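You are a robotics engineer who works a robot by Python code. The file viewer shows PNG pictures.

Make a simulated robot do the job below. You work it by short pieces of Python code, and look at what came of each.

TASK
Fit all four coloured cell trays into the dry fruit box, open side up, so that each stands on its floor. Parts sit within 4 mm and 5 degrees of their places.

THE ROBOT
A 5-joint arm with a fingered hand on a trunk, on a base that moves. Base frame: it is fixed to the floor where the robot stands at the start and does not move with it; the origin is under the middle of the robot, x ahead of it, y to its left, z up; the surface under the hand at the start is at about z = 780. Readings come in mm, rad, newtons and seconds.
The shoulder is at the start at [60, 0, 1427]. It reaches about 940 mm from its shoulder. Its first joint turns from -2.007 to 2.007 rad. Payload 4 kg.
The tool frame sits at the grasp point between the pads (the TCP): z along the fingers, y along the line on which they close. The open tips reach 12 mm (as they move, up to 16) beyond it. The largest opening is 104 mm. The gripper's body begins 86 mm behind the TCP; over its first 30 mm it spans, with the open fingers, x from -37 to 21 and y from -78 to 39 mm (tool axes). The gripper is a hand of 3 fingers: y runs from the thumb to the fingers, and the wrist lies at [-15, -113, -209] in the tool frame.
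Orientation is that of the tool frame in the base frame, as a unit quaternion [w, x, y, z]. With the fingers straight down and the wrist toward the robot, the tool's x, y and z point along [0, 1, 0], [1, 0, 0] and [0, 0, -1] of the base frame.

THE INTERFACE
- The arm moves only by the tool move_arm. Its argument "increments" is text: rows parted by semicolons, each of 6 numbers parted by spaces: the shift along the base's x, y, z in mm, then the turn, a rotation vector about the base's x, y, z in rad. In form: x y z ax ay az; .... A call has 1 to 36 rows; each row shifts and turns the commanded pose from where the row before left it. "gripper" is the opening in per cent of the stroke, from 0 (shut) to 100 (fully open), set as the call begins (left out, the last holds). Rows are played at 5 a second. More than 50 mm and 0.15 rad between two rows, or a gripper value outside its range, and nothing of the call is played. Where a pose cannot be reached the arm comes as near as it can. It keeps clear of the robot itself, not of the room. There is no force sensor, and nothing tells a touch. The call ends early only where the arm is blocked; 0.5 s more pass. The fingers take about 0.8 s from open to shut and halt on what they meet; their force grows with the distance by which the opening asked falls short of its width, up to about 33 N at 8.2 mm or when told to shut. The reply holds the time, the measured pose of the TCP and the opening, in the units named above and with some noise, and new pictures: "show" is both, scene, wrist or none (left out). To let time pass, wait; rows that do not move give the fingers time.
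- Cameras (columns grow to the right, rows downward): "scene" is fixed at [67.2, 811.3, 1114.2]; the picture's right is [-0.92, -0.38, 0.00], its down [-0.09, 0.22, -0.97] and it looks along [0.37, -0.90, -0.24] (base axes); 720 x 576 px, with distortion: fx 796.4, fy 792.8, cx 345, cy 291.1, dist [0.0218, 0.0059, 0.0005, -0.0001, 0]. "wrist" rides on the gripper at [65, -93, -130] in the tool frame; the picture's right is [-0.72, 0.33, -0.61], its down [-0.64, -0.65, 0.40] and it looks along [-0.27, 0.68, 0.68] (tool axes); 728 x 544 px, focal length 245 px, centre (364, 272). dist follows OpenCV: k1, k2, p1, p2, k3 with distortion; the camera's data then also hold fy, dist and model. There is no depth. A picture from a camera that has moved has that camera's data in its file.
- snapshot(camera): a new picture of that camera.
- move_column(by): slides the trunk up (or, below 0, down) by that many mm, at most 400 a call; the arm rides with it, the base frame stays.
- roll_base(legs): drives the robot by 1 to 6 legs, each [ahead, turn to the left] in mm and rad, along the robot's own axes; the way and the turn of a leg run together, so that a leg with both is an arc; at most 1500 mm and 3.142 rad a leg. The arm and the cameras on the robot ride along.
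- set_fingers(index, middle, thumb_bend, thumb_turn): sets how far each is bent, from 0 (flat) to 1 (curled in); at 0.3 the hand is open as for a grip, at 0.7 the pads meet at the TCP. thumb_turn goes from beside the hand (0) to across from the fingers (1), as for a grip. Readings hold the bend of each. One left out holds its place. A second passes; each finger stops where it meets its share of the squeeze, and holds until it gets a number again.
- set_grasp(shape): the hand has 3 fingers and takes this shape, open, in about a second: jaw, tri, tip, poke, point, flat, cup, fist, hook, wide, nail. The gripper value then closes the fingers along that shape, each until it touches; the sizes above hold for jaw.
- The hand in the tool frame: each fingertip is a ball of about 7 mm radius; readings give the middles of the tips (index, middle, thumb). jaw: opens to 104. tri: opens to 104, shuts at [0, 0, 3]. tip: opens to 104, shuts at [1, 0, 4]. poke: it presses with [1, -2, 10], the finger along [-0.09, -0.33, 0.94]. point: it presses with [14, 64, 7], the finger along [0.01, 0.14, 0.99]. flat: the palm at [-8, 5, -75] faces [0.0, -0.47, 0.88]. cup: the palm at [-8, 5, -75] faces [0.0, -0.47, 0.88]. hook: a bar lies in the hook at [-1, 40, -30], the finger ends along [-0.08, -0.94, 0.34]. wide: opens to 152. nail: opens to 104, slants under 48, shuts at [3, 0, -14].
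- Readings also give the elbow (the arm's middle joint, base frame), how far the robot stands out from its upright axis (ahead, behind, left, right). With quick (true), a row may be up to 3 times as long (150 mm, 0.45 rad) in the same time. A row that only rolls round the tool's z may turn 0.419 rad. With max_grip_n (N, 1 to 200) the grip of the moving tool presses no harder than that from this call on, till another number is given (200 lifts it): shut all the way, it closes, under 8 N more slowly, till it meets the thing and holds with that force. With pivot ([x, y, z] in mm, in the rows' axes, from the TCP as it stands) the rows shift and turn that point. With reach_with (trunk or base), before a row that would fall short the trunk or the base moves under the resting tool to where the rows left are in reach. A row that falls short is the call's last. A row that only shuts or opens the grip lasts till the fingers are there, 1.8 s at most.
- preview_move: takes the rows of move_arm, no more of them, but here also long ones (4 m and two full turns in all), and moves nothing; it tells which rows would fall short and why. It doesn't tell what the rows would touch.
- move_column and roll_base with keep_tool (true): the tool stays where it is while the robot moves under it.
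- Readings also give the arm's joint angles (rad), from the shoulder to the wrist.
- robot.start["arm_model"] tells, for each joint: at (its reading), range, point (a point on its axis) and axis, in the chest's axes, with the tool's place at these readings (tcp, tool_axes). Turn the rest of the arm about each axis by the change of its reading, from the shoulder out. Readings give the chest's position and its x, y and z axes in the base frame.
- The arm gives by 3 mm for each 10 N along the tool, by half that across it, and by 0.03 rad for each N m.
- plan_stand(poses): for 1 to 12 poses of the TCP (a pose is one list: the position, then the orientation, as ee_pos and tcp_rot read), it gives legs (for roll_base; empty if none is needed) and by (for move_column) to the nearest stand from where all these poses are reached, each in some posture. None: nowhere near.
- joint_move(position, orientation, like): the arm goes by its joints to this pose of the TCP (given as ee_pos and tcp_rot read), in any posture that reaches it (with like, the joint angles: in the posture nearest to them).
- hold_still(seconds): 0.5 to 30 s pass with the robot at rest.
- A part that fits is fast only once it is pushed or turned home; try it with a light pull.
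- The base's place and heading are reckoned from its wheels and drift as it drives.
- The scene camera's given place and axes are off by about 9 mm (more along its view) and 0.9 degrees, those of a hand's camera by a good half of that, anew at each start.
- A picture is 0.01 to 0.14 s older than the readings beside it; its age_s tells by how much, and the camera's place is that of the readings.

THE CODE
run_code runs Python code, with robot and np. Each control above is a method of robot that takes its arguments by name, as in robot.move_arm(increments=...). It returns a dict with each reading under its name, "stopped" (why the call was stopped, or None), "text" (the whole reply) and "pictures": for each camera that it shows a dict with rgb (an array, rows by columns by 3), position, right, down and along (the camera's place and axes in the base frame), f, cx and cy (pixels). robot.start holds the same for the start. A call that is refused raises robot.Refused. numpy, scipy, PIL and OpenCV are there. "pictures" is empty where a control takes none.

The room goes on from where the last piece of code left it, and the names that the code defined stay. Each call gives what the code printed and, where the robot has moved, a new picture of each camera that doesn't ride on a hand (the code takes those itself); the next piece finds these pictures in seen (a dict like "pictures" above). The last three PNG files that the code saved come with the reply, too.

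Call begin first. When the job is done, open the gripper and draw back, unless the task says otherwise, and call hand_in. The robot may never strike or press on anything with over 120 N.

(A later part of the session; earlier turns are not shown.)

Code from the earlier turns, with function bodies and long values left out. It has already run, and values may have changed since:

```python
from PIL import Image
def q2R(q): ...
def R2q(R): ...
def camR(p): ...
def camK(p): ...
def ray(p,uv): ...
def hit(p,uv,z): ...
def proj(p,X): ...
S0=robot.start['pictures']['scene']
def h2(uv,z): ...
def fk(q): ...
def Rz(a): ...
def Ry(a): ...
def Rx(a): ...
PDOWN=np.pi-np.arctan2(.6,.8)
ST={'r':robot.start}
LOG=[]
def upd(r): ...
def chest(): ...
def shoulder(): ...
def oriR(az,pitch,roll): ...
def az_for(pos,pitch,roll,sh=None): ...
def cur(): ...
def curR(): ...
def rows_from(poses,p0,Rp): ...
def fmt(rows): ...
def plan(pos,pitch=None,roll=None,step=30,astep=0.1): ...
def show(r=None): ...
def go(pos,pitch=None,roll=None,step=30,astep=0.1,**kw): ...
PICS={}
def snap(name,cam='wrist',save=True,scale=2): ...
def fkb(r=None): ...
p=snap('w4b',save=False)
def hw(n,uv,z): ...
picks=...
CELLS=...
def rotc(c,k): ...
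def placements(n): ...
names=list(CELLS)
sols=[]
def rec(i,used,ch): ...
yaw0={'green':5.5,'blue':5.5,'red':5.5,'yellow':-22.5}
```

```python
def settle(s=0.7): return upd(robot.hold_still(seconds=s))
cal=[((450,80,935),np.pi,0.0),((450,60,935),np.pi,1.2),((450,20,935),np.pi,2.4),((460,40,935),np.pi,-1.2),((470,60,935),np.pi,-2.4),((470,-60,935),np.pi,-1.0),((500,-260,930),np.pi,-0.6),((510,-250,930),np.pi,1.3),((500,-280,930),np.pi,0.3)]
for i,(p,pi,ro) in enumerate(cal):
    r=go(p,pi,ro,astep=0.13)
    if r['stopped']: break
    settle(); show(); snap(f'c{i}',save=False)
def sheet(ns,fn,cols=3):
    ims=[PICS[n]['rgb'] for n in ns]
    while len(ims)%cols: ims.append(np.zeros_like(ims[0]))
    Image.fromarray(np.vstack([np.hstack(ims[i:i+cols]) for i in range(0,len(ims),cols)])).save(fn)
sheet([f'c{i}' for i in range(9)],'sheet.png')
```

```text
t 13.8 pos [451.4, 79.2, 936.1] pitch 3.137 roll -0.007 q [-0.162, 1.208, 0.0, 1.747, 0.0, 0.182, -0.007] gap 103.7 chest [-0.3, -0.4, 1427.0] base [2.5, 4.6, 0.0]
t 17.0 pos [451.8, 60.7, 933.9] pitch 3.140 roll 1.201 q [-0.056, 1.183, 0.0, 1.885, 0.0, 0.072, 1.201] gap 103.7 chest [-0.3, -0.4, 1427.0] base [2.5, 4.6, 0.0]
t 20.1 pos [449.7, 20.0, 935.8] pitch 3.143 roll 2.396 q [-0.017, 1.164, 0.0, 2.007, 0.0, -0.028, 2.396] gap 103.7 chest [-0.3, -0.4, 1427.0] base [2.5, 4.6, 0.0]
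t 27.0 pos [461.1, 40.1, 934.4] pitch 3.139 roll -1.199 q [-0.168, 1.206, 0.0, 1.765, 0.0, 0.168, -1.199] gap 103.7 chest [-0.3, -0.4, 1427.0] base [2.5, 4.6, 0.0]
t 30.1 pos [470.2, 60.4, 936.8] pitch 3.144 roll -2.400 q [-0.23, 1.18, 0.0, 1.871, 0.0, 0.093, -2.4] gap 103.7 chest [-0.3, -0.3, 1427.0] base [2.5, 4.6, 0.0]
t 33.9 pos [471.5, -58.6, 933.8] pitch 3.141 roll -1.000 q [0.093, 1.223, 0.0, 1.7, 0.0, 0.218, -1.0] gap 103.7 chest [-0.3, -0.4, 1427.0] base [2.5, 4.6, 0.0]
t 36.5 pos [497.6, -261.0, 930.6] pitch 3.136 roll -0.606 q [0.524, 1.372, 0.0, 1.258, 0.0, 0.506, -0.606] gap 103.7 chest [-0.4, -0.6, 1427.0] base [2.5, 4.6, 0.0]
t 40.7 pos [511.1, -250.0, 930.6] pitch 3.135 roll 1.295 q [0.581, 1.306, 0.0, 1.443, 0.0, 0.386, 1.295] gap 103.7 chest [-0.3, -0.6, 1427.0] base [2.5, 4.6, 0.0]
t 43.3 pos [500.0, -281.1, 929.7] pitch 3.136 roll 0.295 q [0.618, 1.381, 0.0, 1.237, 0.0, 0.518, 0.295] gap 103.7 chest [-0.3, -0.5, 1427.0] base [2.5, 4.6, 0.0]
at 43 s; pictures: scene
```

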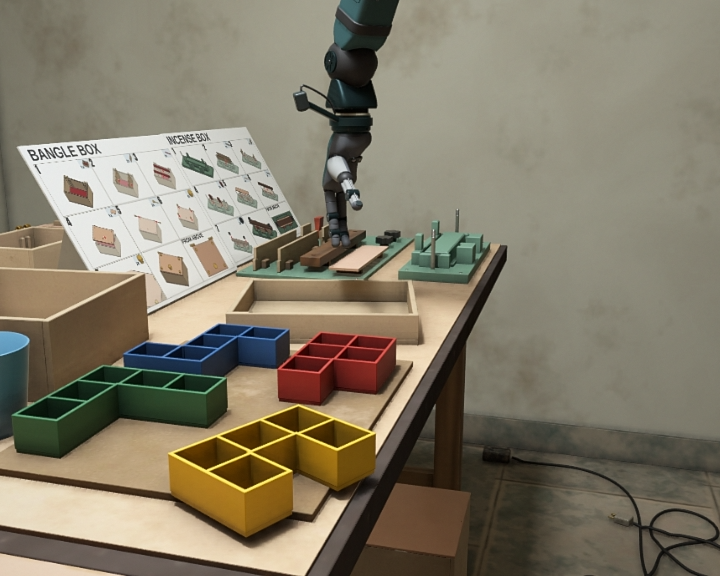

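View /workdir/runs/start0/sheet.png

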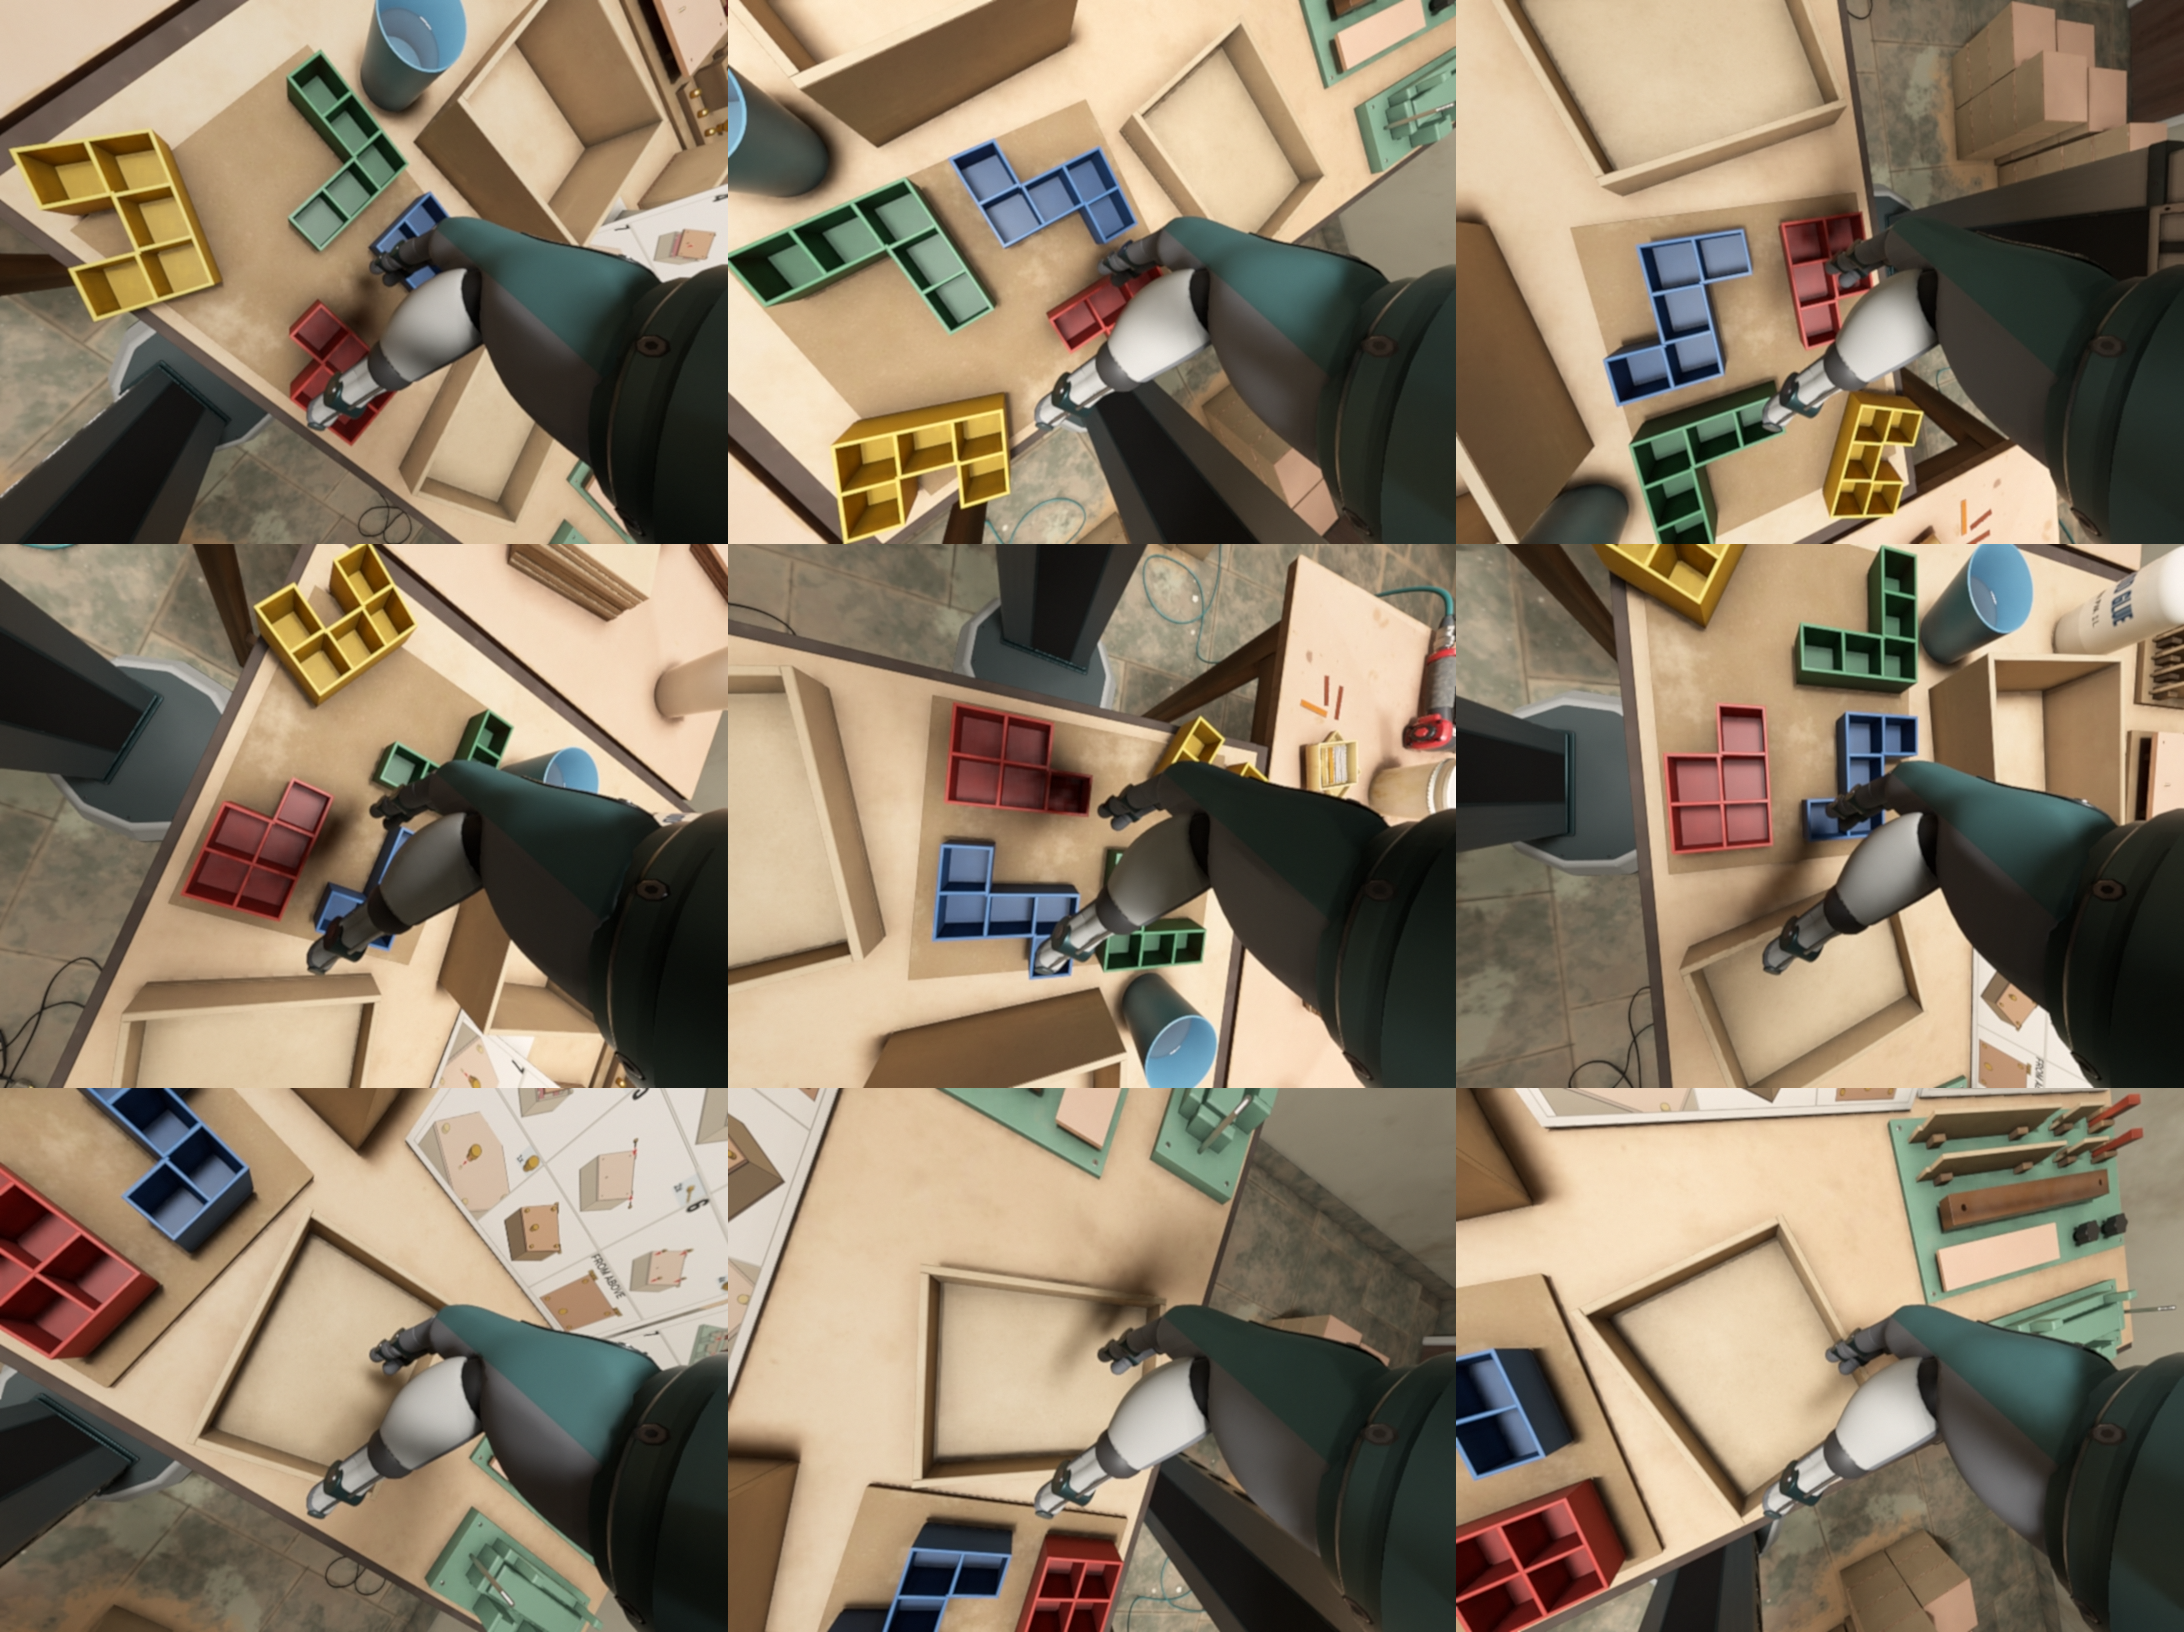

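```python
cal2=[((480,-250,890),PDOWN,0.0),((410,-20,880),PDOWN,0.0),((540,20,890),PDOWN,0.0),((500,170,890),PDOWN,0.0),((380,200,885),PDOWN,0.0)]
for i,(p,pi,ro) in enumerate(cal2):
    r=go(p,pi,ro,astep=0.1,gripper=20)
    if r['stopped']: break
    settle(); show(); snap(f'd{i}',save=(i in(0,1)))
print(ST['r']['text'])
snap('sc1',cam='scene')
```

```text
t 46.2 pos [480.2, -250.6, 890.1] pitch 2.500 roll 0.002 q [0.569, 1.379, 0.0, 1.772, 0.0, -0.651, 0.002] gap 20.0 chest [-0.3, -0.6, 1427.0] base [2.5, 4.6, 0.0]
t 49.2 pos [409.7, -20.1, 879.4] pitch 2.495 roll 0.000 q [0.101, 1.454, 0.0, 2.093, 0.0, -1.052, 0.0] gap 20.0 chest [-0.3, -0.3, 1427.0] base [2.5, 4.6, 0.0]
t 51.4 pos [541.4, 19.6, 890.9] pitch 2.496 roll -0.005 q [-0.009, 1.374, 0.0, 1.796, 0.0, -0.674, -0.005] gap 20.1 chest [-0.3, -0.4, 1427.0] base [2.5, 4.6, 0.0]
t 53.6 pos [498.6, 170.7, 889.2] pitch 2.495 roll 0.002 q [-0.339, 1.381, 0.0, 1.824, 0.0, -0.71, 0.002] gap 20.1 chest [-0.3, -0.4, 1427.0] base [2.5, 4.6, 0.0]
t 55.8 pos [380.4, 200.9, 885.4] pitch 2.498 roll 0.002 q [-0.517, 1.414, 0.0, 2.049, 0.0, -0.965, 0.002] gap 20.1 chest [-0.4, -0.2, 1427.0] base [2.5, 4.6, 0.0]
time: 55.8
ee_pos: [380.4, 200.9, 885.4]
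tcp_rot: [-0.001, 0.503, 0.864, -0.001]
finger_gap: 20.1
shape: jaw
bend: [0.62, 0.62, 0.62, 1.0]
fingertips: [[6.1, 17.2, 4.1], [-10.4, 18.1, 3.5], [-1.0, -18.7, 3.3]]
joint angles: [-0.517, 1.414, 0.0, 2.049, 0.0, -0.965, 0.002]
elbow: [356.5, 170.1, 1441.5]
trunk travel left (down, up): [-940.0, 50.0]
robot x, y, heading: [2.5, 4.6, 0.0]
stands out: [439.0, 286.0, 326.0, 326.0]
chest position: [-0.4, -0.2, 1427.0]
chest axes: [[1.0, 0.0, 0.0], [0.0, 1.0, -0.0002], [0.0, 0.0002, 1.0]]
at 56 s; pictures: scene, d0.png, d1.png, sc1.png
```

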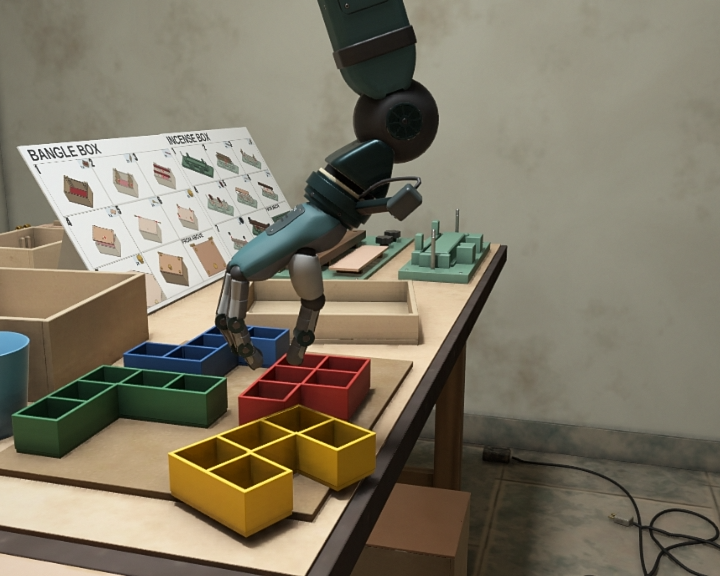

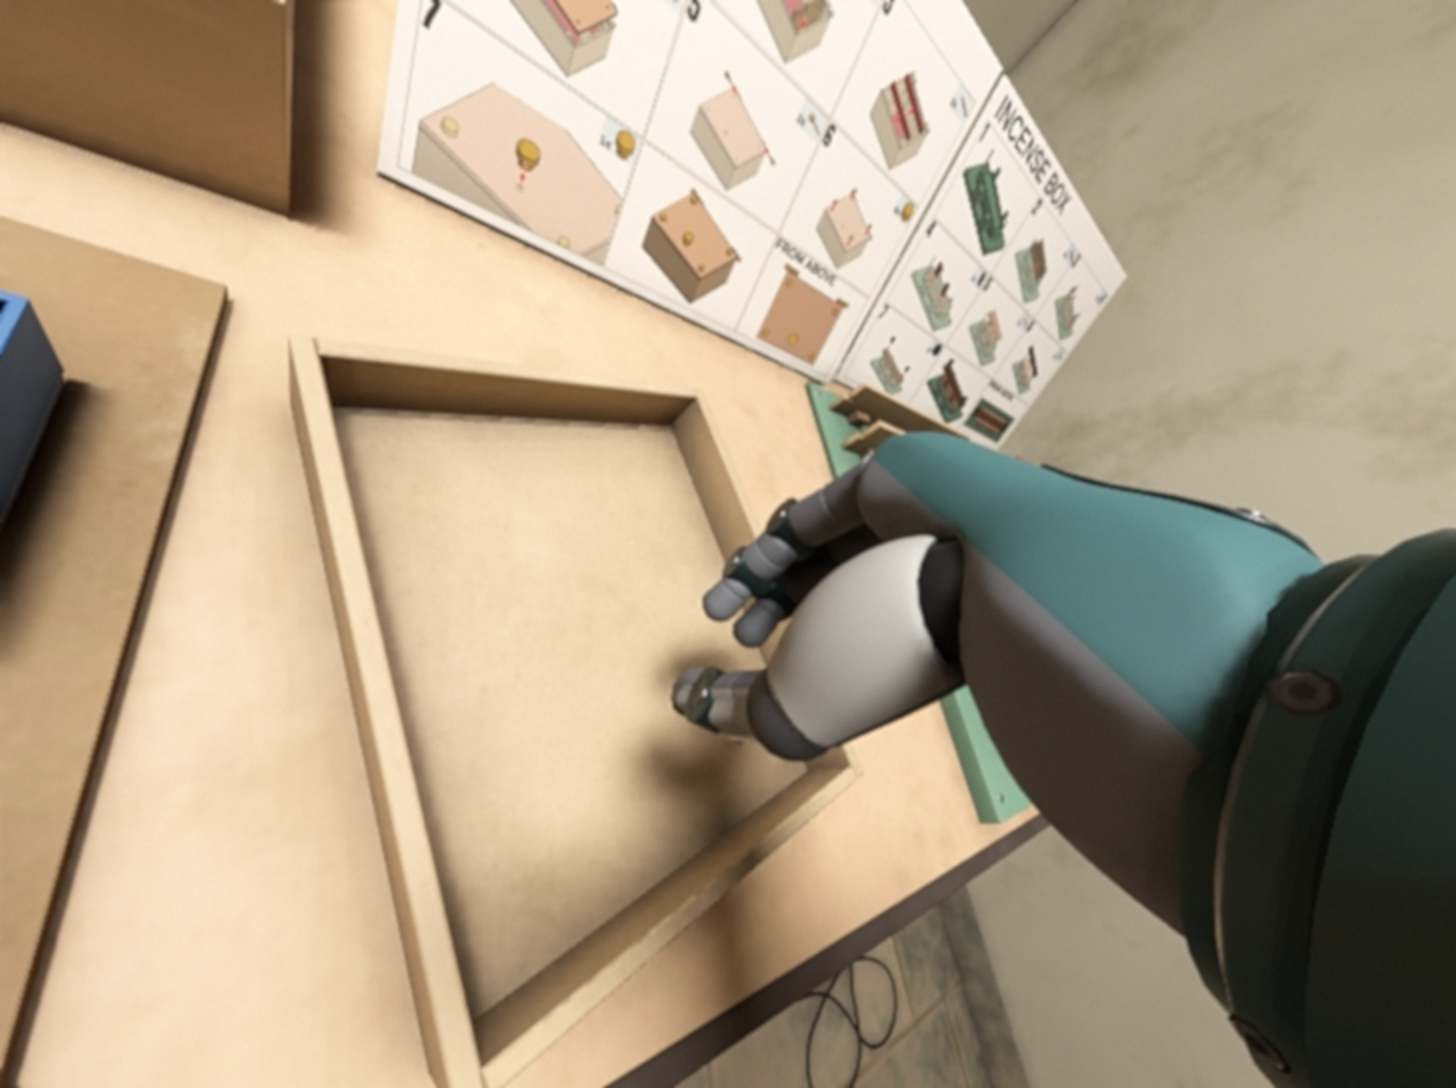

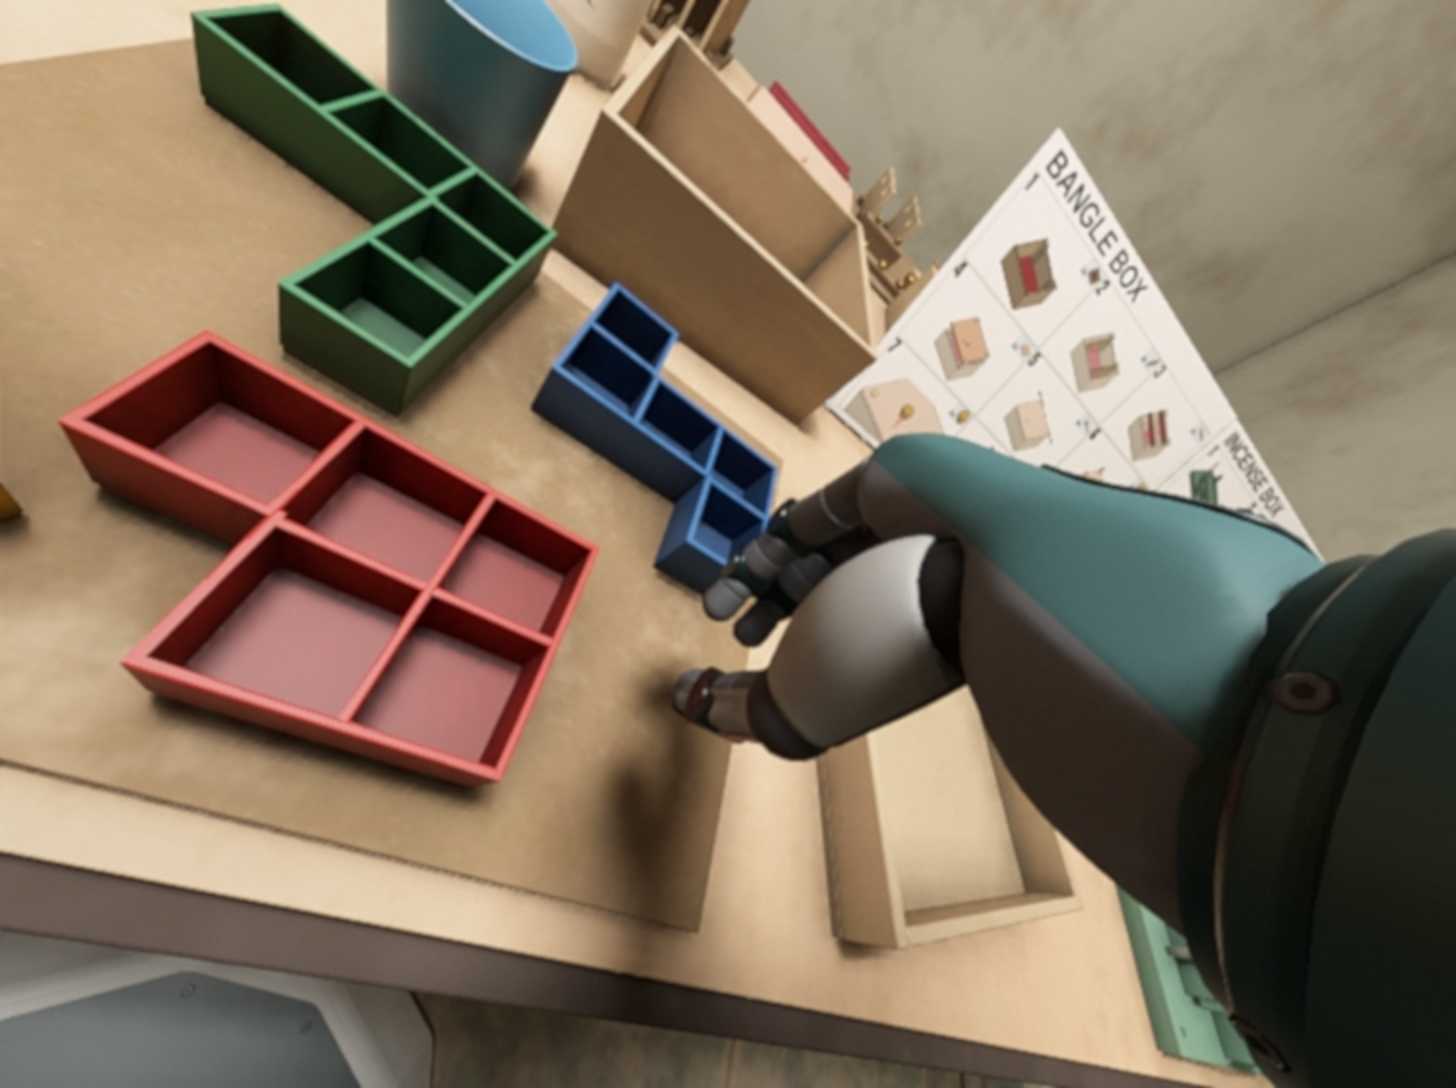

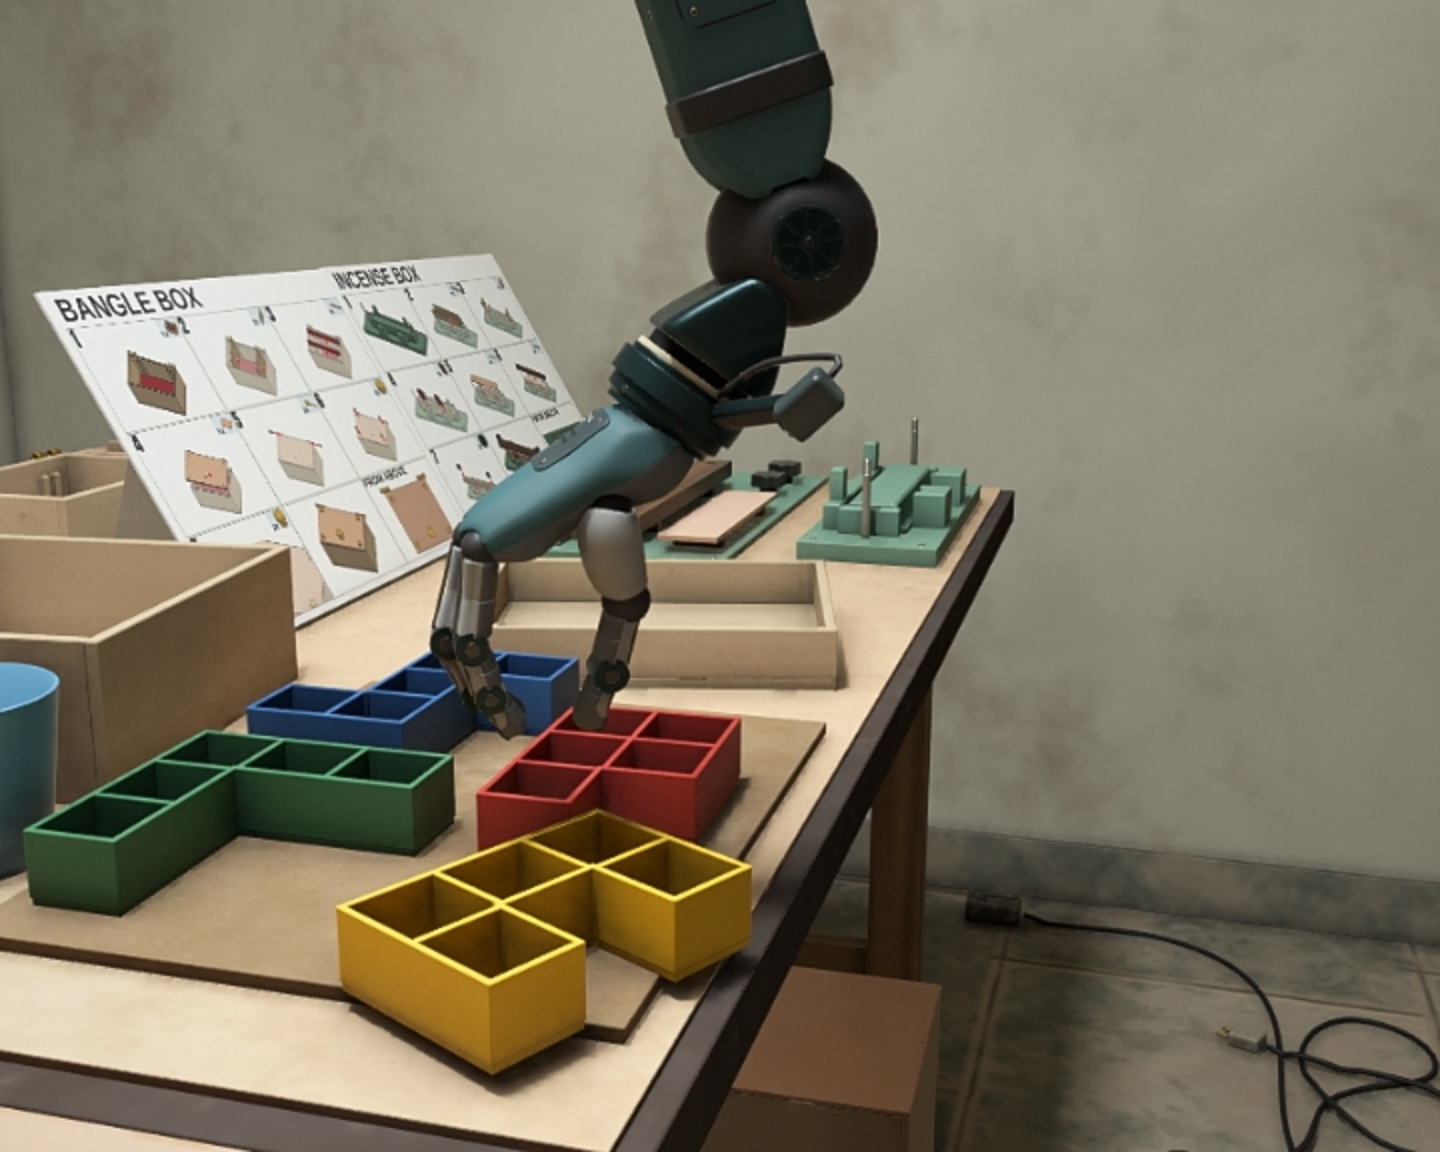

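```python
P=hw('d1',[(207,332),(599,548),(499,779),(122,663),(267,516),(60,421)],822)[:,:2]
d=np.roll(P,-1,0)-P; print(P.round(1).tolist(),np.linalg.norm(d,axis=1),np.degrees(np.arctan2(d[:,1],d[:,0])))
print('scene before',h2([(634,665),(792,676),(752,726),(640,747),(556,738)],822)[:,:2].round(1).tolist())
print('scene after',h2([(571,707),(741,717),(696,774),(571,800),(478,792)],822)[:,:2].round(1).tolist())
r=ST['r']; tips=np.array(r['ee_pos'])+np.array(r['fingertips'])@curR().T
print(tips, proj(S0,tips)*2)
for n in ['c8','d0','d1','d2','d3','d4']: print(n,PICS[n]['rd']['time'],PICS[n]['rd']['ee_pos'])
sheet(['d1','d2','d3','d4'],'sheet2.png',2)
```

```text
[[435.1, 168.9], [451.9, 22.3], [353.8, 11.9], [343.1, 109.1], [392.1, 115.1], [387.4, 163.9]] [147.55  98.61  97.81  49.36  49.03  47.99] [ -83.46 -173.97   96.32    6.97   95.5     5.91]
scene before [[468.1, -69.6], [367.9, -85.3], [357.9, 13.4], [401.8, 69.1], [450.4, 73.3]]
scene after [[467.0, 21.6], [369.2, 1.0], [358.4, 95.6], [401.7, 152.4], [449.5, 160.3]]
[[392.33 214.69 881.26]
 [401.27 200.79 881.84]
 [364.62 190.8  882.15]] [[524.5  726.19]
 [521.55 713.36]
 [603.62 715.98]]
c8 43.3 [500.0, -281.1, 929.7]
d0 46.2 [480.2, -250.6, 890.1]
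d1 49.2 [409.7, -20.1, 879.4]
d2 51.4 [541.4, 19.6, 890.9]
d3 53.6 [498.6, 170.7, 889.2]
d4 55.8 [380.4, 200.9, 885.4]
at 56 s; pictures: sheet2.png
```

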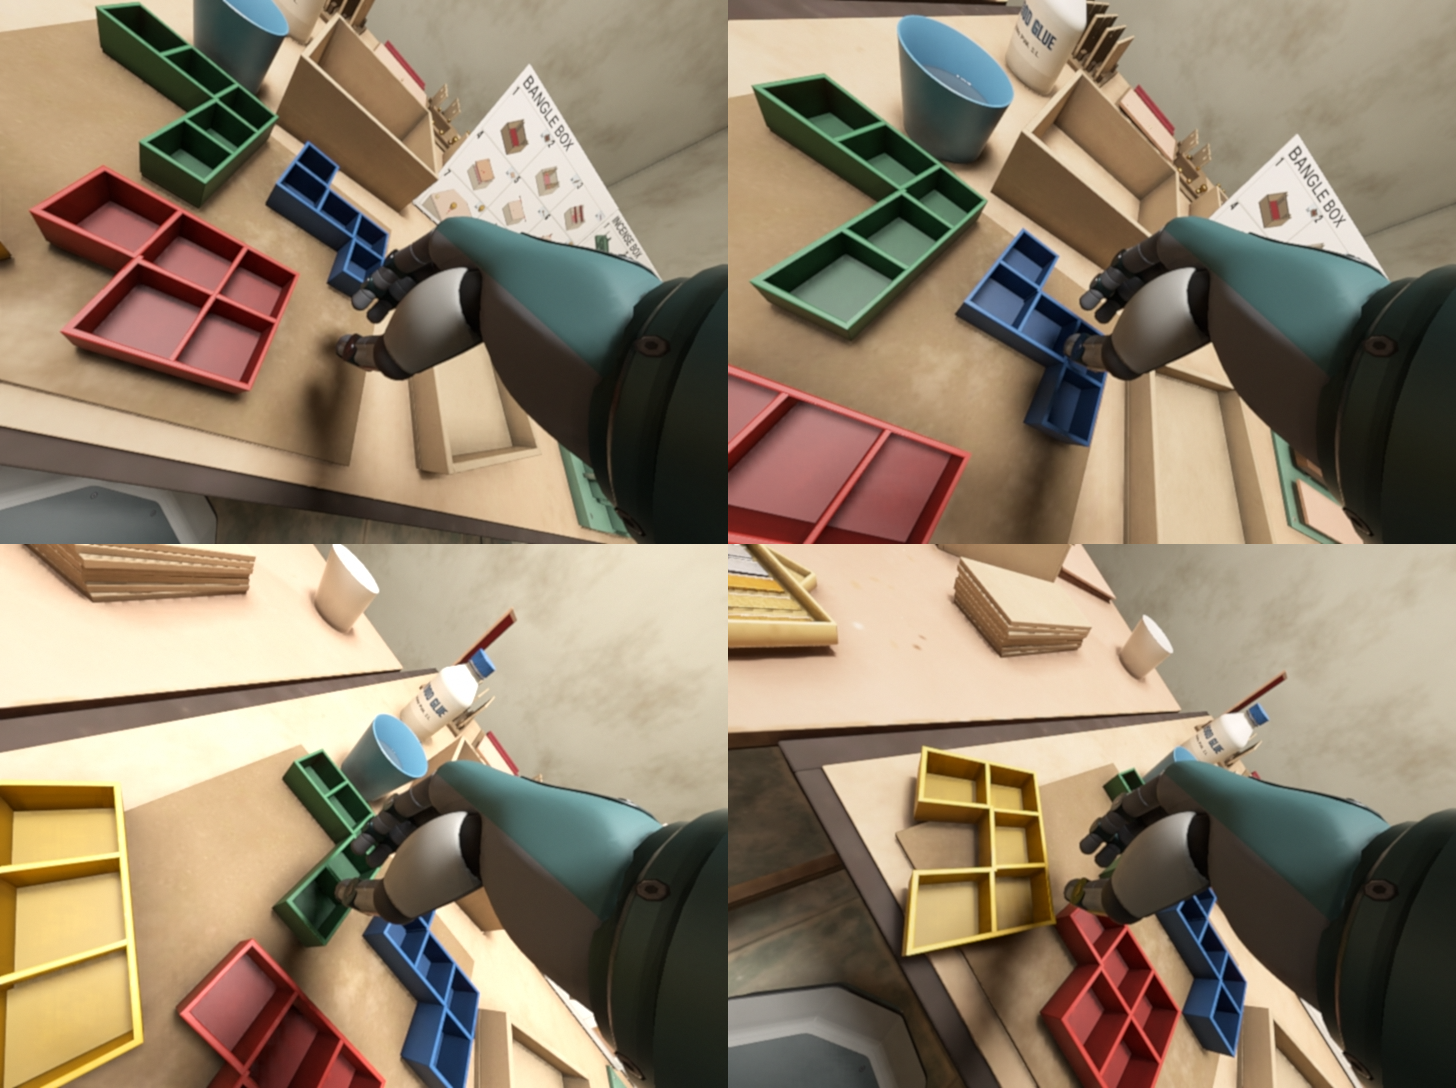

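```python
src=r'''
import numpy as np, cv2
from scipy.spatial.transform import Rotation as Rot
from scipy.ndimage import map_coordinates, gaussian_filter
from scipy.optimize import least_squares
from PIL import Image
CELLS={'green':[(0,0),(1,0),(2,0),(2,1),(2,2)],'blue':[(2,2),(1,2),(1,1),(1,0),(0,0)],'red':[(1,0),(1,1),(1,2),(0,0),(0,1)],'yellow':[(1,0),(1,1),(1,2),(0,0),(0,2)]}
DIRS=[(1,0),(0,1),(-1,0),(0,-1)]
def geom(name,D):
    """origin: middle of cell (0,0) at rim height (box: middle, rim height). edges (a,b,kind,outward dir), boxes (lo,hi)"""
    E=[];B=[]
    if name=='box':
        L,W,t,h,hf=D['bL']/2,D['bW']/2,D['bt'],D['bh'],D['bd']
        for (l,w,z,k,s) in((L,W,0,'bin',-1),(L+t,W+t,0,'bout',1),(L,W,-hf,'bfloor',-1),(L+t,W+t,-h,'bbot',1)):
            c=[(l,-w,z),(l,w,z),(-l,w,z),(-l,-w,z)]
            for i in range(4): E.append((c[i],c[(i+1)%4],k,(s*DIRS[i][0],s*DIRS[i][1],0)))
        for sx in(1,-1):
            for sy in(1,-1):
                E.append(((sx*L,sy*W,0),(sx*L,sy*W,-hf),'bvin',(0,0,0)))
                E.append(((sx*(L+t),sy*(W+t),0),(sx*(L+t),sy*(W+t),-h),'bvout',(0,0,0)))
        B=[((L,-W-t,-h),(L+t,W+t,0)),((-L-t,-W-t,-h),(-L,W+t,0)),((-L,W,-h),(L,W+t,0)),((-L,-W-t,-h),(L,-W,0)),((-L,-W,-h),(L,W,-hf))]
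    else:
        C=CELLS[name]; c,g,t,td,h,d=D['c'],D['g'],D['t'],D['td'],D['h'],D['d']
        for (i,j) in C:
            nb=[(i+a,j+b) in C for a,b in DIRS]
            o=[c/2 if n else c/2-g for n in nb]; inn=[c/2-td/2 if n else c/2-g-t for n in nb]
            x,y=i*c,j*c
            def rect(e,z): return [(x+e[0],y-e[3],z),(x+e[0],y+e[1],z),(x-e[2],y+e[1],z),(x-e[2],y-e[3],z)]
            ri,ro,rf,rb=rect(inn,0),rect(o,0),rect(inn,-d),rect(o,-D['hs'])
            for k in range(4):
                k1=(k+1)%4; dd=DIRS[k]
                E.append((ri[k],ri[k1],'in',(-dd[0],-dd[1],0)))
                E.append((rf[k],rf[k1],'floor',(-dd[0],-dd[1],0)))
                if not nb[k]:
                    E.append((ro[k],ro[k1],'out',(dd[0],dd[1],0)))
                    E.append((rb[k],rb[k1],'bot',(dd[0],dd[1],0)))
                    if not nb[k1]: E.append((ro[k1],rb[k1],'vert',(0,0,0)))
            B+=[((x+inn[0],y-o[3],-h),(x+o[0],y+o[1],0)),((x-o[2],y-o[3],-h),(x-inn[2],y+o[1],0)),((x-o[2],y+inn[1],-h),(x+o[0],y+o[1],0)),((x-o[2],y-o[3],-h),(x+o[0],y-inn[3],0)),((x-o[2],y-o[3],-h),(x+o[0],y+o[1],-d))]
    return dict(A=np.array([e[0] for e in E],float),B=np.array([e[1] for e in E],float),kind=np.array([e[2] for e in E]),N=np.array([e[3] for e in E],float),lo=np.array([b[0] for b in B],float),hi=np.array([b[1] for b in B],float))
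def poseRt(v):
    """v: x y z yaw [tilt about x, tilt about y (base axes)]"""
    R=Rot.from_rotvec([0,0,v[3]]).as_matrix()
    if len(v)>4: R=Rot.from_rotvec([v[4],v[5],0]).as_matrix()@R
    return R,np.array(v[:3],float)
def cproj(cam,X):
    c=(X-cam['position'])@cam['R'].T; z=np.maximum(c[:,2],1e-3)
    x=c[:,0]/z; y=c[:,1]/z
    if cam.get('dist') is not None:
        k1,k2,p1,p2,k3=cam['dist']; r2=x*x+y*y; f=1+k1*r2+k2*r2**2+k3*r2**3
        x,y=x*f+2*p1*x*y+p2*(r2+2*x*x), y*f+p1*(r2+2*y*y)+2*p2*x*y
    return np.c_[cam['f']*x+cam['cx'],cam['fy']*y+cam['cy']]
def hidden(o,X,scene,D,eps=0.6):
    h=np.zeros(len(X),bool)
    for n,v in scene.items():
        G=geom(n,D); R,t=poseRt(v); oo=(o-t)@R; d=(X-t)@R-oo; L=np.linalg.norm(d,axis=1); d=d/L[:,None]
        d=np.where(np.abs(d)<1e-9,1e-9,d)
        t0=(G['lo'][None]+0.02-oo)/d[:,None]; t1=(G['hi'][None]-0.02-oo)/d[:,None]
        tn=np.minimum(t0,t1).max(2); tf=np.maximum(t0,t1).min(2)
        h|=((tn<tf)&(tn>0)&(tn<L[:,None]-eps)).any(1)
    return h
def samples(cam,n,scene,D,kinds,mask=None,sp=4.0):
    G=geom(n,D); R,t=poseRt(scene[n]); ei=[];ss=[]
    for i in np.where(np.isin(G['kind'],kinds))[0]:
        L=np.linalg.norm(G['B'][i]-G['A'][i]); m=int(max(2,(L-8)/sp))
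        s=(4+(L-8)*(np.arange(m)+.5)/m)/L; ei+=[i]*m; ss+=list(s)
    ei=np.array(ei); ss=np.array(ss)
    X=(G['A'][ei]+(G['B'][ei]-G['A'][ei])*ss[:,None])@R.T+t
    T=(G['B'][ei]-G['A'][ei])@R.T; T/=np.linalg.norm(T,axis=1)[:,None]
    uv=cproj(cam,X); tt=cproj(cam,X+T)-uv; sc=np.linalg.norm(tt,axis=1); tt/=np.maximum(sc,1e-6)[:,None]; nn=np.c_[-tt[:,1],tt[:,0]]
    sg=((cproj(cam,X+G['N'][ei]@R.T)-uv)*nn).sum(1); nn[sg<0]*=-1
    H,W=cam['rgb'].shape[:2]
    ok=(((X-cam['position'])@cam['R'][2])>30)&(uv[:,0]>6)&(uv[:,0]<W-7)&(uv[:,1]>6)&(uv[:,1]<H-7)&(sc>0.25)
    if mask is not None: ok[ok]&=~mask[uv[ok,1].round().astype(int),uv[ok,0].round().astype(int)]
    ok[ok]&=~hidden(cam['position'],X[ok],scene,D)
    return dict(n=n,ei=ei[ok],s=ss[ok],uv=uv[ok],nn=nn[ok],tt=tt[ok],kind=G['kind'][ei[ok]],X=X[ok])
def profiles(img,S,rng,st=0.25):
    k=np.arange(-rng-1,rng+1+1e-6,st)
    P=S['uv'][:,None,None]+S['nn'][:,None,None]*k[None,:,None,None]+S['tt'][:,None,None]*np.array([-1.2,0,1.2])[None,None,:,None]
    return k,np.stack([map_coordinates(img[...,c],[P[...,1],P[...,0]],order=1,mode='nearest').mean(2) for c in range(3)],-1)
def measure(img,S,rng,thr=4.0):
    st=0.25;k,V=profiles(img,S,rng,st)
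    dV=(V[:,4:]-V[:,:-4])/(4*st); k=k[2:-2]
    m=np.linalg.norm(dV,axis=2)
    pol=np.isin(S['kind'],['in','bin'])
    m[pol]*=(dV[pol].sum(2)<0)
    pk=np.zeros_like(m,bool); pk[:,1:-1]=(m[:,1:-1]>m[:,:-2])&(m[:,1:-1]>=m[:,2:])&(m[:,1:-1]>thr)
    pk&=np.abs(k)[None]<=rng
    sc=np.where(pk,np.sqrt(m)*np.exp(-(k/rng)**2*1.5)[None],0); j=sc.argmax(1); ok=sc.max(1)>0; i=np.arange(len(j)); j=np.clip(j,1,len(k)-2)
    a,b,c=m[i,j-1],m[i,j],m[i,j+1]; off=k[j]+st*np.clip(0.5*(a-c)/np.minimum(a-2*b+c,-1e-6),-.5,.5)
    M={q:(v[ok] if q!='n' else v) for q,v in S.items()}
    M['obs']=(S['uv']+S['nn']*off[:,None])[ok]; M['w']=np.clip(b[ok]/20,0.3,1); M['off']=off[ok]; M['tot']=len(ok)
    return M
def resid(cam,M,v,G):
    R,t=poseRt(v); X=(G['A'][M['ei']]+(G['B'][M['ei']]-G['A'][M['ei']])*M['s'][:,None])@R.T+t
    return ((cproj(cam,X)-M['obs'])*M['nn']).sum(1)
def smooth(rgb,s=0.6): return gaussian_filter(rgb.astype(float),(s,s,0))
def overlay(cam,scene,D,fn=None,kinds=('in','out','bin','bout','vert','bot','bfloor','bvin'),scale=2,crop=None,mask=None,only=None):
    im=cv2.resize(cam['rgb'],None,fx=scale,fy=scale,interpolation=cv2.INTER_CUBIC)
    for n in (only or scene):
        S=samples(cam,n,scene,D,list(kinds),mask,sp=2.5)
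        for u in S['uv']: cv2.circle(im,tuple((((u+.5)*scale-.5)*16).round().astype(int).tolist()),14,(255,0,255) if n=='box' else (0,255,255),-1,cv2.LINE_AA,4)
    if crop is not None: im=im[crop[1]*scale:crop[3]*scale,crop[0]*scale:crop[2]*scale]
    if fn: Image.fromarray(im).save(fn)
    return im
'''
open('fit.py','w').write(src); exec(src)
def polymask(pts,dil=4):
    m=np.zeros((544,728),np.uint8); cv2.fillPoly(m,[(np.array(pts)/2).round().astype(np.int32)],1)
    return cv2.dilate(m,np.ones((2*dil+1,2*dil+1),np.uint8))>0
BODY=[(868,455),(900,432),(940,432),(1050,465),(1260,508),(1325,560),(1456,530),(1456,1088),(1250,1088),(1190,940),(1080,860),(1000,770),(968,690)]
MOPEN=polymask(BODY+[(820,770),(775,785),(730,830),(690,835),(640,865),(612,845),(620,800),(660,755),(735,710),(770,650),(830,580),(775,575),(738,535),(760,505),(800,480)])
MSHUT=polymask(BODY+[(800,762),(745,742),(700,735),(668,700),(680,660),(690,620),(703,590),(730,555),(780,502)])
# hand-eye: camera pose = tool pose * fixed offset
def toolRt(rd): return q2R(rd['tcp_rot']),np.array(rd['ee_pos'],float)
offs=[]
for n,p in PICS.items():
    if n.startswith('sc'): continue
    R,t=toolRt(p['rd']); offs.append(np.r_[R.T@(p['position']-t),Rot.from_matrix(R.T@camR(p).T).as_rotvec()])
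offs=np.array(offs); print(offs.mean(0).round(4).tolist(),offs.std(0).round(4).tolist())
print(PICS['d1']['right'].tolist())
```

```text
[64.386, -93.4132, -129.8173, -0.6783, 0.8362, 2.3459] [0.9811, 1.2233, 0.7617, 0.0019, 0.0018, 0.0019]
[0.2529, -0.7474, 0.6143]
at 56 s; pictures: none, as the robot has not moved
```

```python
for n,p in PICS.items():
    if n.startswith('sc'): continue
    R,t=toolRt(p['rd']); t2,R2=fkb(p['rd'])
    print(n,(R.T@(p['position']-t)).round(1),(R2.T@(p['position']-t2)).round(1),(t2-t).round(1),(Rot.from_matrix(R2@R.T).as_rotvec()*1000).round(1),(Rot.from_matrix(R2.T@camR(p).T).as_rotvec()*1000).round(0),(Rot.from_matrix(R.T@camR(p).T).as_rotvec()*1000).round(0))
```

```text
w1 [  63.7  -92.7 -130.6] [  63.3  -93.1 -129.8] [1.2 0.1 0.6] [ 0.2 -2.1  1.8] [-676.  834. 2347.] [-676.  837. 2345.]
w2 [  63.5  -91.7 -130.8] [  64.2  -93.5 -128.7] [ 1.1 -2.   0.9] [ 0.   1.7 -5.2] [-680.  835. 2344.] [-680.  833. 2350.]
w3 [  63.   -93.9 -129.8] [  63.5  -93.9 -129.8] [ 0.2 -0.3 -0. ] [ 0.9 -2.6 -2.3] [-676.  836. 2345.] [-676.  840. 2347.]
w4 [  64.4  -92.7 -129.1] [  64.8  -94.  -128.8] [ 1.3 -0.  -0.4] [-0.3 -0.9 -3.7] [-676.  835. 2345.] [-677.  836. 2348.]
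w4b [  64.4  -92.9 -128.9] [  65.4  -93.5 -129.1] [ 0.9 -0.8 -0.5] [-0.4 -0.4  2. ] [-676.  836. 2345.] [-677.  836. 2343.]
c0 [  65.2  -93.2 -128.7] [  65.7  -93.1 -129.6] [-0.7 -0.7 -0.7] [-0.3  0.1 -2.6] [-681.  837. 2344.] [-681.  837. 2347.]
c1 [  62.9  -93.1 -130.8] [  64.6  -92.9 -130.3] [-1.6 -0.9  0.5] [-0.2  1.  -0.6] [-677.  837. 2347.] [-678.  836. 2348.]
c2 [  65.1  -91.1 -130.2] [  65.1  -92.3 -129.1] [-1.1 -1.   0.2] [ 0.6 -0.4 -0.2] [-680.  835. 2345.] [-680.  834. 2346.]
c3 [  66.3  -93.6 -129.2] [  65.4  -92.4 -129.5] [-1.5 -0.5  0.2] [1.8 2.9 1.4] [-683.  837. 2347.] [-680.  839. 2345.]
c4 [  66.7  -91.7 -129.2] [  65.5  -92.  -129.2] [-0.9 -0.8 -0.2] [0.5 0.4 1.4] [-680.  835. 2344.] [-681.  835. 2342.]
c5 [  65.2  -95.2 -128.7] [  64.8  -93.  -129.8] [-2.1 -1.7  0.3] [ 0.5  2.1 -1.2] [-680.  838. 2344.] [-677.  837. 2346.]
c6 [  63.6  -94.5 -129. ] [  65.  -94. -129.] [-0.4 -1.4  0.3] [0.1 1.7 1.8] [-677.  835. 2345.] [-676.  833. 2343.]
c7 [  63.9  -92.1 -129.9] [  64.5  -92.9 -128.8] [-1.  -0.9  0.4] [ 0.8  0.1 -0.5] [-678.  837. 2346.] [-678.  836. 2347.]
c8 [  63.9  -93.4 -130.9] [  65.4  -93.5 -130. ] [-0.7 -1.6  0.7] [-1.6 -0.5 -0.4] [-678.  835. 2345.] [-680.  837. 2345.]
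d0 [  63.7  -94.4 -130.6] [  64.4  -92.8 -130. ] [-2.2  0.4  0.3] [ 1.6  2.  -1.4] [-683.  838. 2345.] [-682.  835. 2347.]
d1 [  64.8  -93.9 -130.5] [  65.7  -93.2 -130. ] [-0.8 -0.6  0.4] [1.2 0.6 0.8] [-679.  834. 2344.] [-677.  834. 2344.]
d2 [  63.8  -95.4 -130.2] [  64.7  -94.1 -129.3] [-1.2 -0.8  1. ] [ 1.2 -1.  -1.2] [-679.  836. 2346.] [-678.  837. 2348.]
d3 [  64.8  -94.  -130.2] [  65.2  -92.2 -130.2] [-1.9 -1.  -0.3] [ 0.8  2.6 -0.9] [-679.  838. 2345.] [-677.  836. 2347.]
d4 [  64.7  -95.5 -129.2] [  65.8  -94.6 -129.2] [-0.2 -1.5 -0. ] [ 0.5 -0.1 -1. ] [-678.  836. 2343.] [-678.  837. 2344.]
at 56 s; pictures: none, as the robot has not moved
```

```python
CO_T=np.array([64.6,-93.3,-129.8]); CO_R=Rot.from_rotvec([-0.6785,0.8361,2.3455]).as_matrix()
def tool_est(p):
    R1,t1=toolRt(p['rd']); R2=camR(p).T@CO_R.T; u,_,vt=np.linalg.svd(R2); R2=u@vt; t2=p['position']-R2@CO_T
    t3,R3=fkb(p['rd'])
    R=Rot.from_matrix([R1,R2,R3]).mean().as_matrix()
    return R,(t1+t2)/2
def mkcam(p,he=np.zeros(6),dv=np.zeros(6)):
    if 'dist' in p:
        R=Rot.from_rotvec(he[3:]).as_matrix()@camR(p).T
        return dict(position=p['position']+he[:3],R=R.T,f=p['f'],fy=p['fy'],cx=p['cx'],cy=p['cy'],dist=p['dist'],rgb=p['rgb'])
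    if 'tool' not in p: p['tool']=tool_est(p)
    R,t=p['tool']; R=Rot.from_rotvec(dv[3:]).as_matrix()@R; t=t+dv[:3]
    Rc=R@Rot.from_rotvec(he[3:]).as_matrix()@CO_R
    return dict(position=t+R@(CO_T+he[:3]),R=Rc.T,f=p['f'],fy=p['f'],cx=p['cx']-.5*0,cy=p['cy'],dist=None,rgb=p['rgb'])
D=dict(c=49.0,g=0.4,t=2.5,td=2.5,h=37,hs=34,d=34,bL=247,bW=198,bt=7.5,bh=42,bd=37)
def from_corner(P,yaw,cell):  # P = outer corner at grid coords 'cell'
    return list(np.array(P)-Rz(np.radians(yaw))[:2,:2]@(np.array(cell)*49.))+[822,np.radians(yaw)]
SC={'green':from_corner((620,139),5.5,(2.5,-.5)),'blue':from_corner((587,-55),5.5,(1.5,-.5)),'red':from_corner((449,-67.5),5.5,(1.5,-.5)),'yellow':from_corner((370.5,166.7),-22.5,(1.5,-.5)),'box':[519,-256.5,822,np.radians(19.5)]}
RED2=from_corner((451.9,22.3),6.3,(1.5,-.5))
def scn(n):
    s=dict(SC)
    if n[0]=='d' or n=='sc1': s['red']=RED2
    return s
def grid(ns,fn,he=np.zeros(6),DV={}):
    ims=[overlay(mkcam(PICS[n],he,DV.get(n,np.zeros(6))),scn(n),D,mask=MSHUT if n[0]=='d' else MOPEN)[:, :1000] for n in ns]
    Image.fromarray(np.hstack(ims)).save(fn)
grid(['c1','d1'],'o1.png'); grid(['c7','c4'],'o2.png')
```

```text
at 56 s; pictures: o1.png, o2.png
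```

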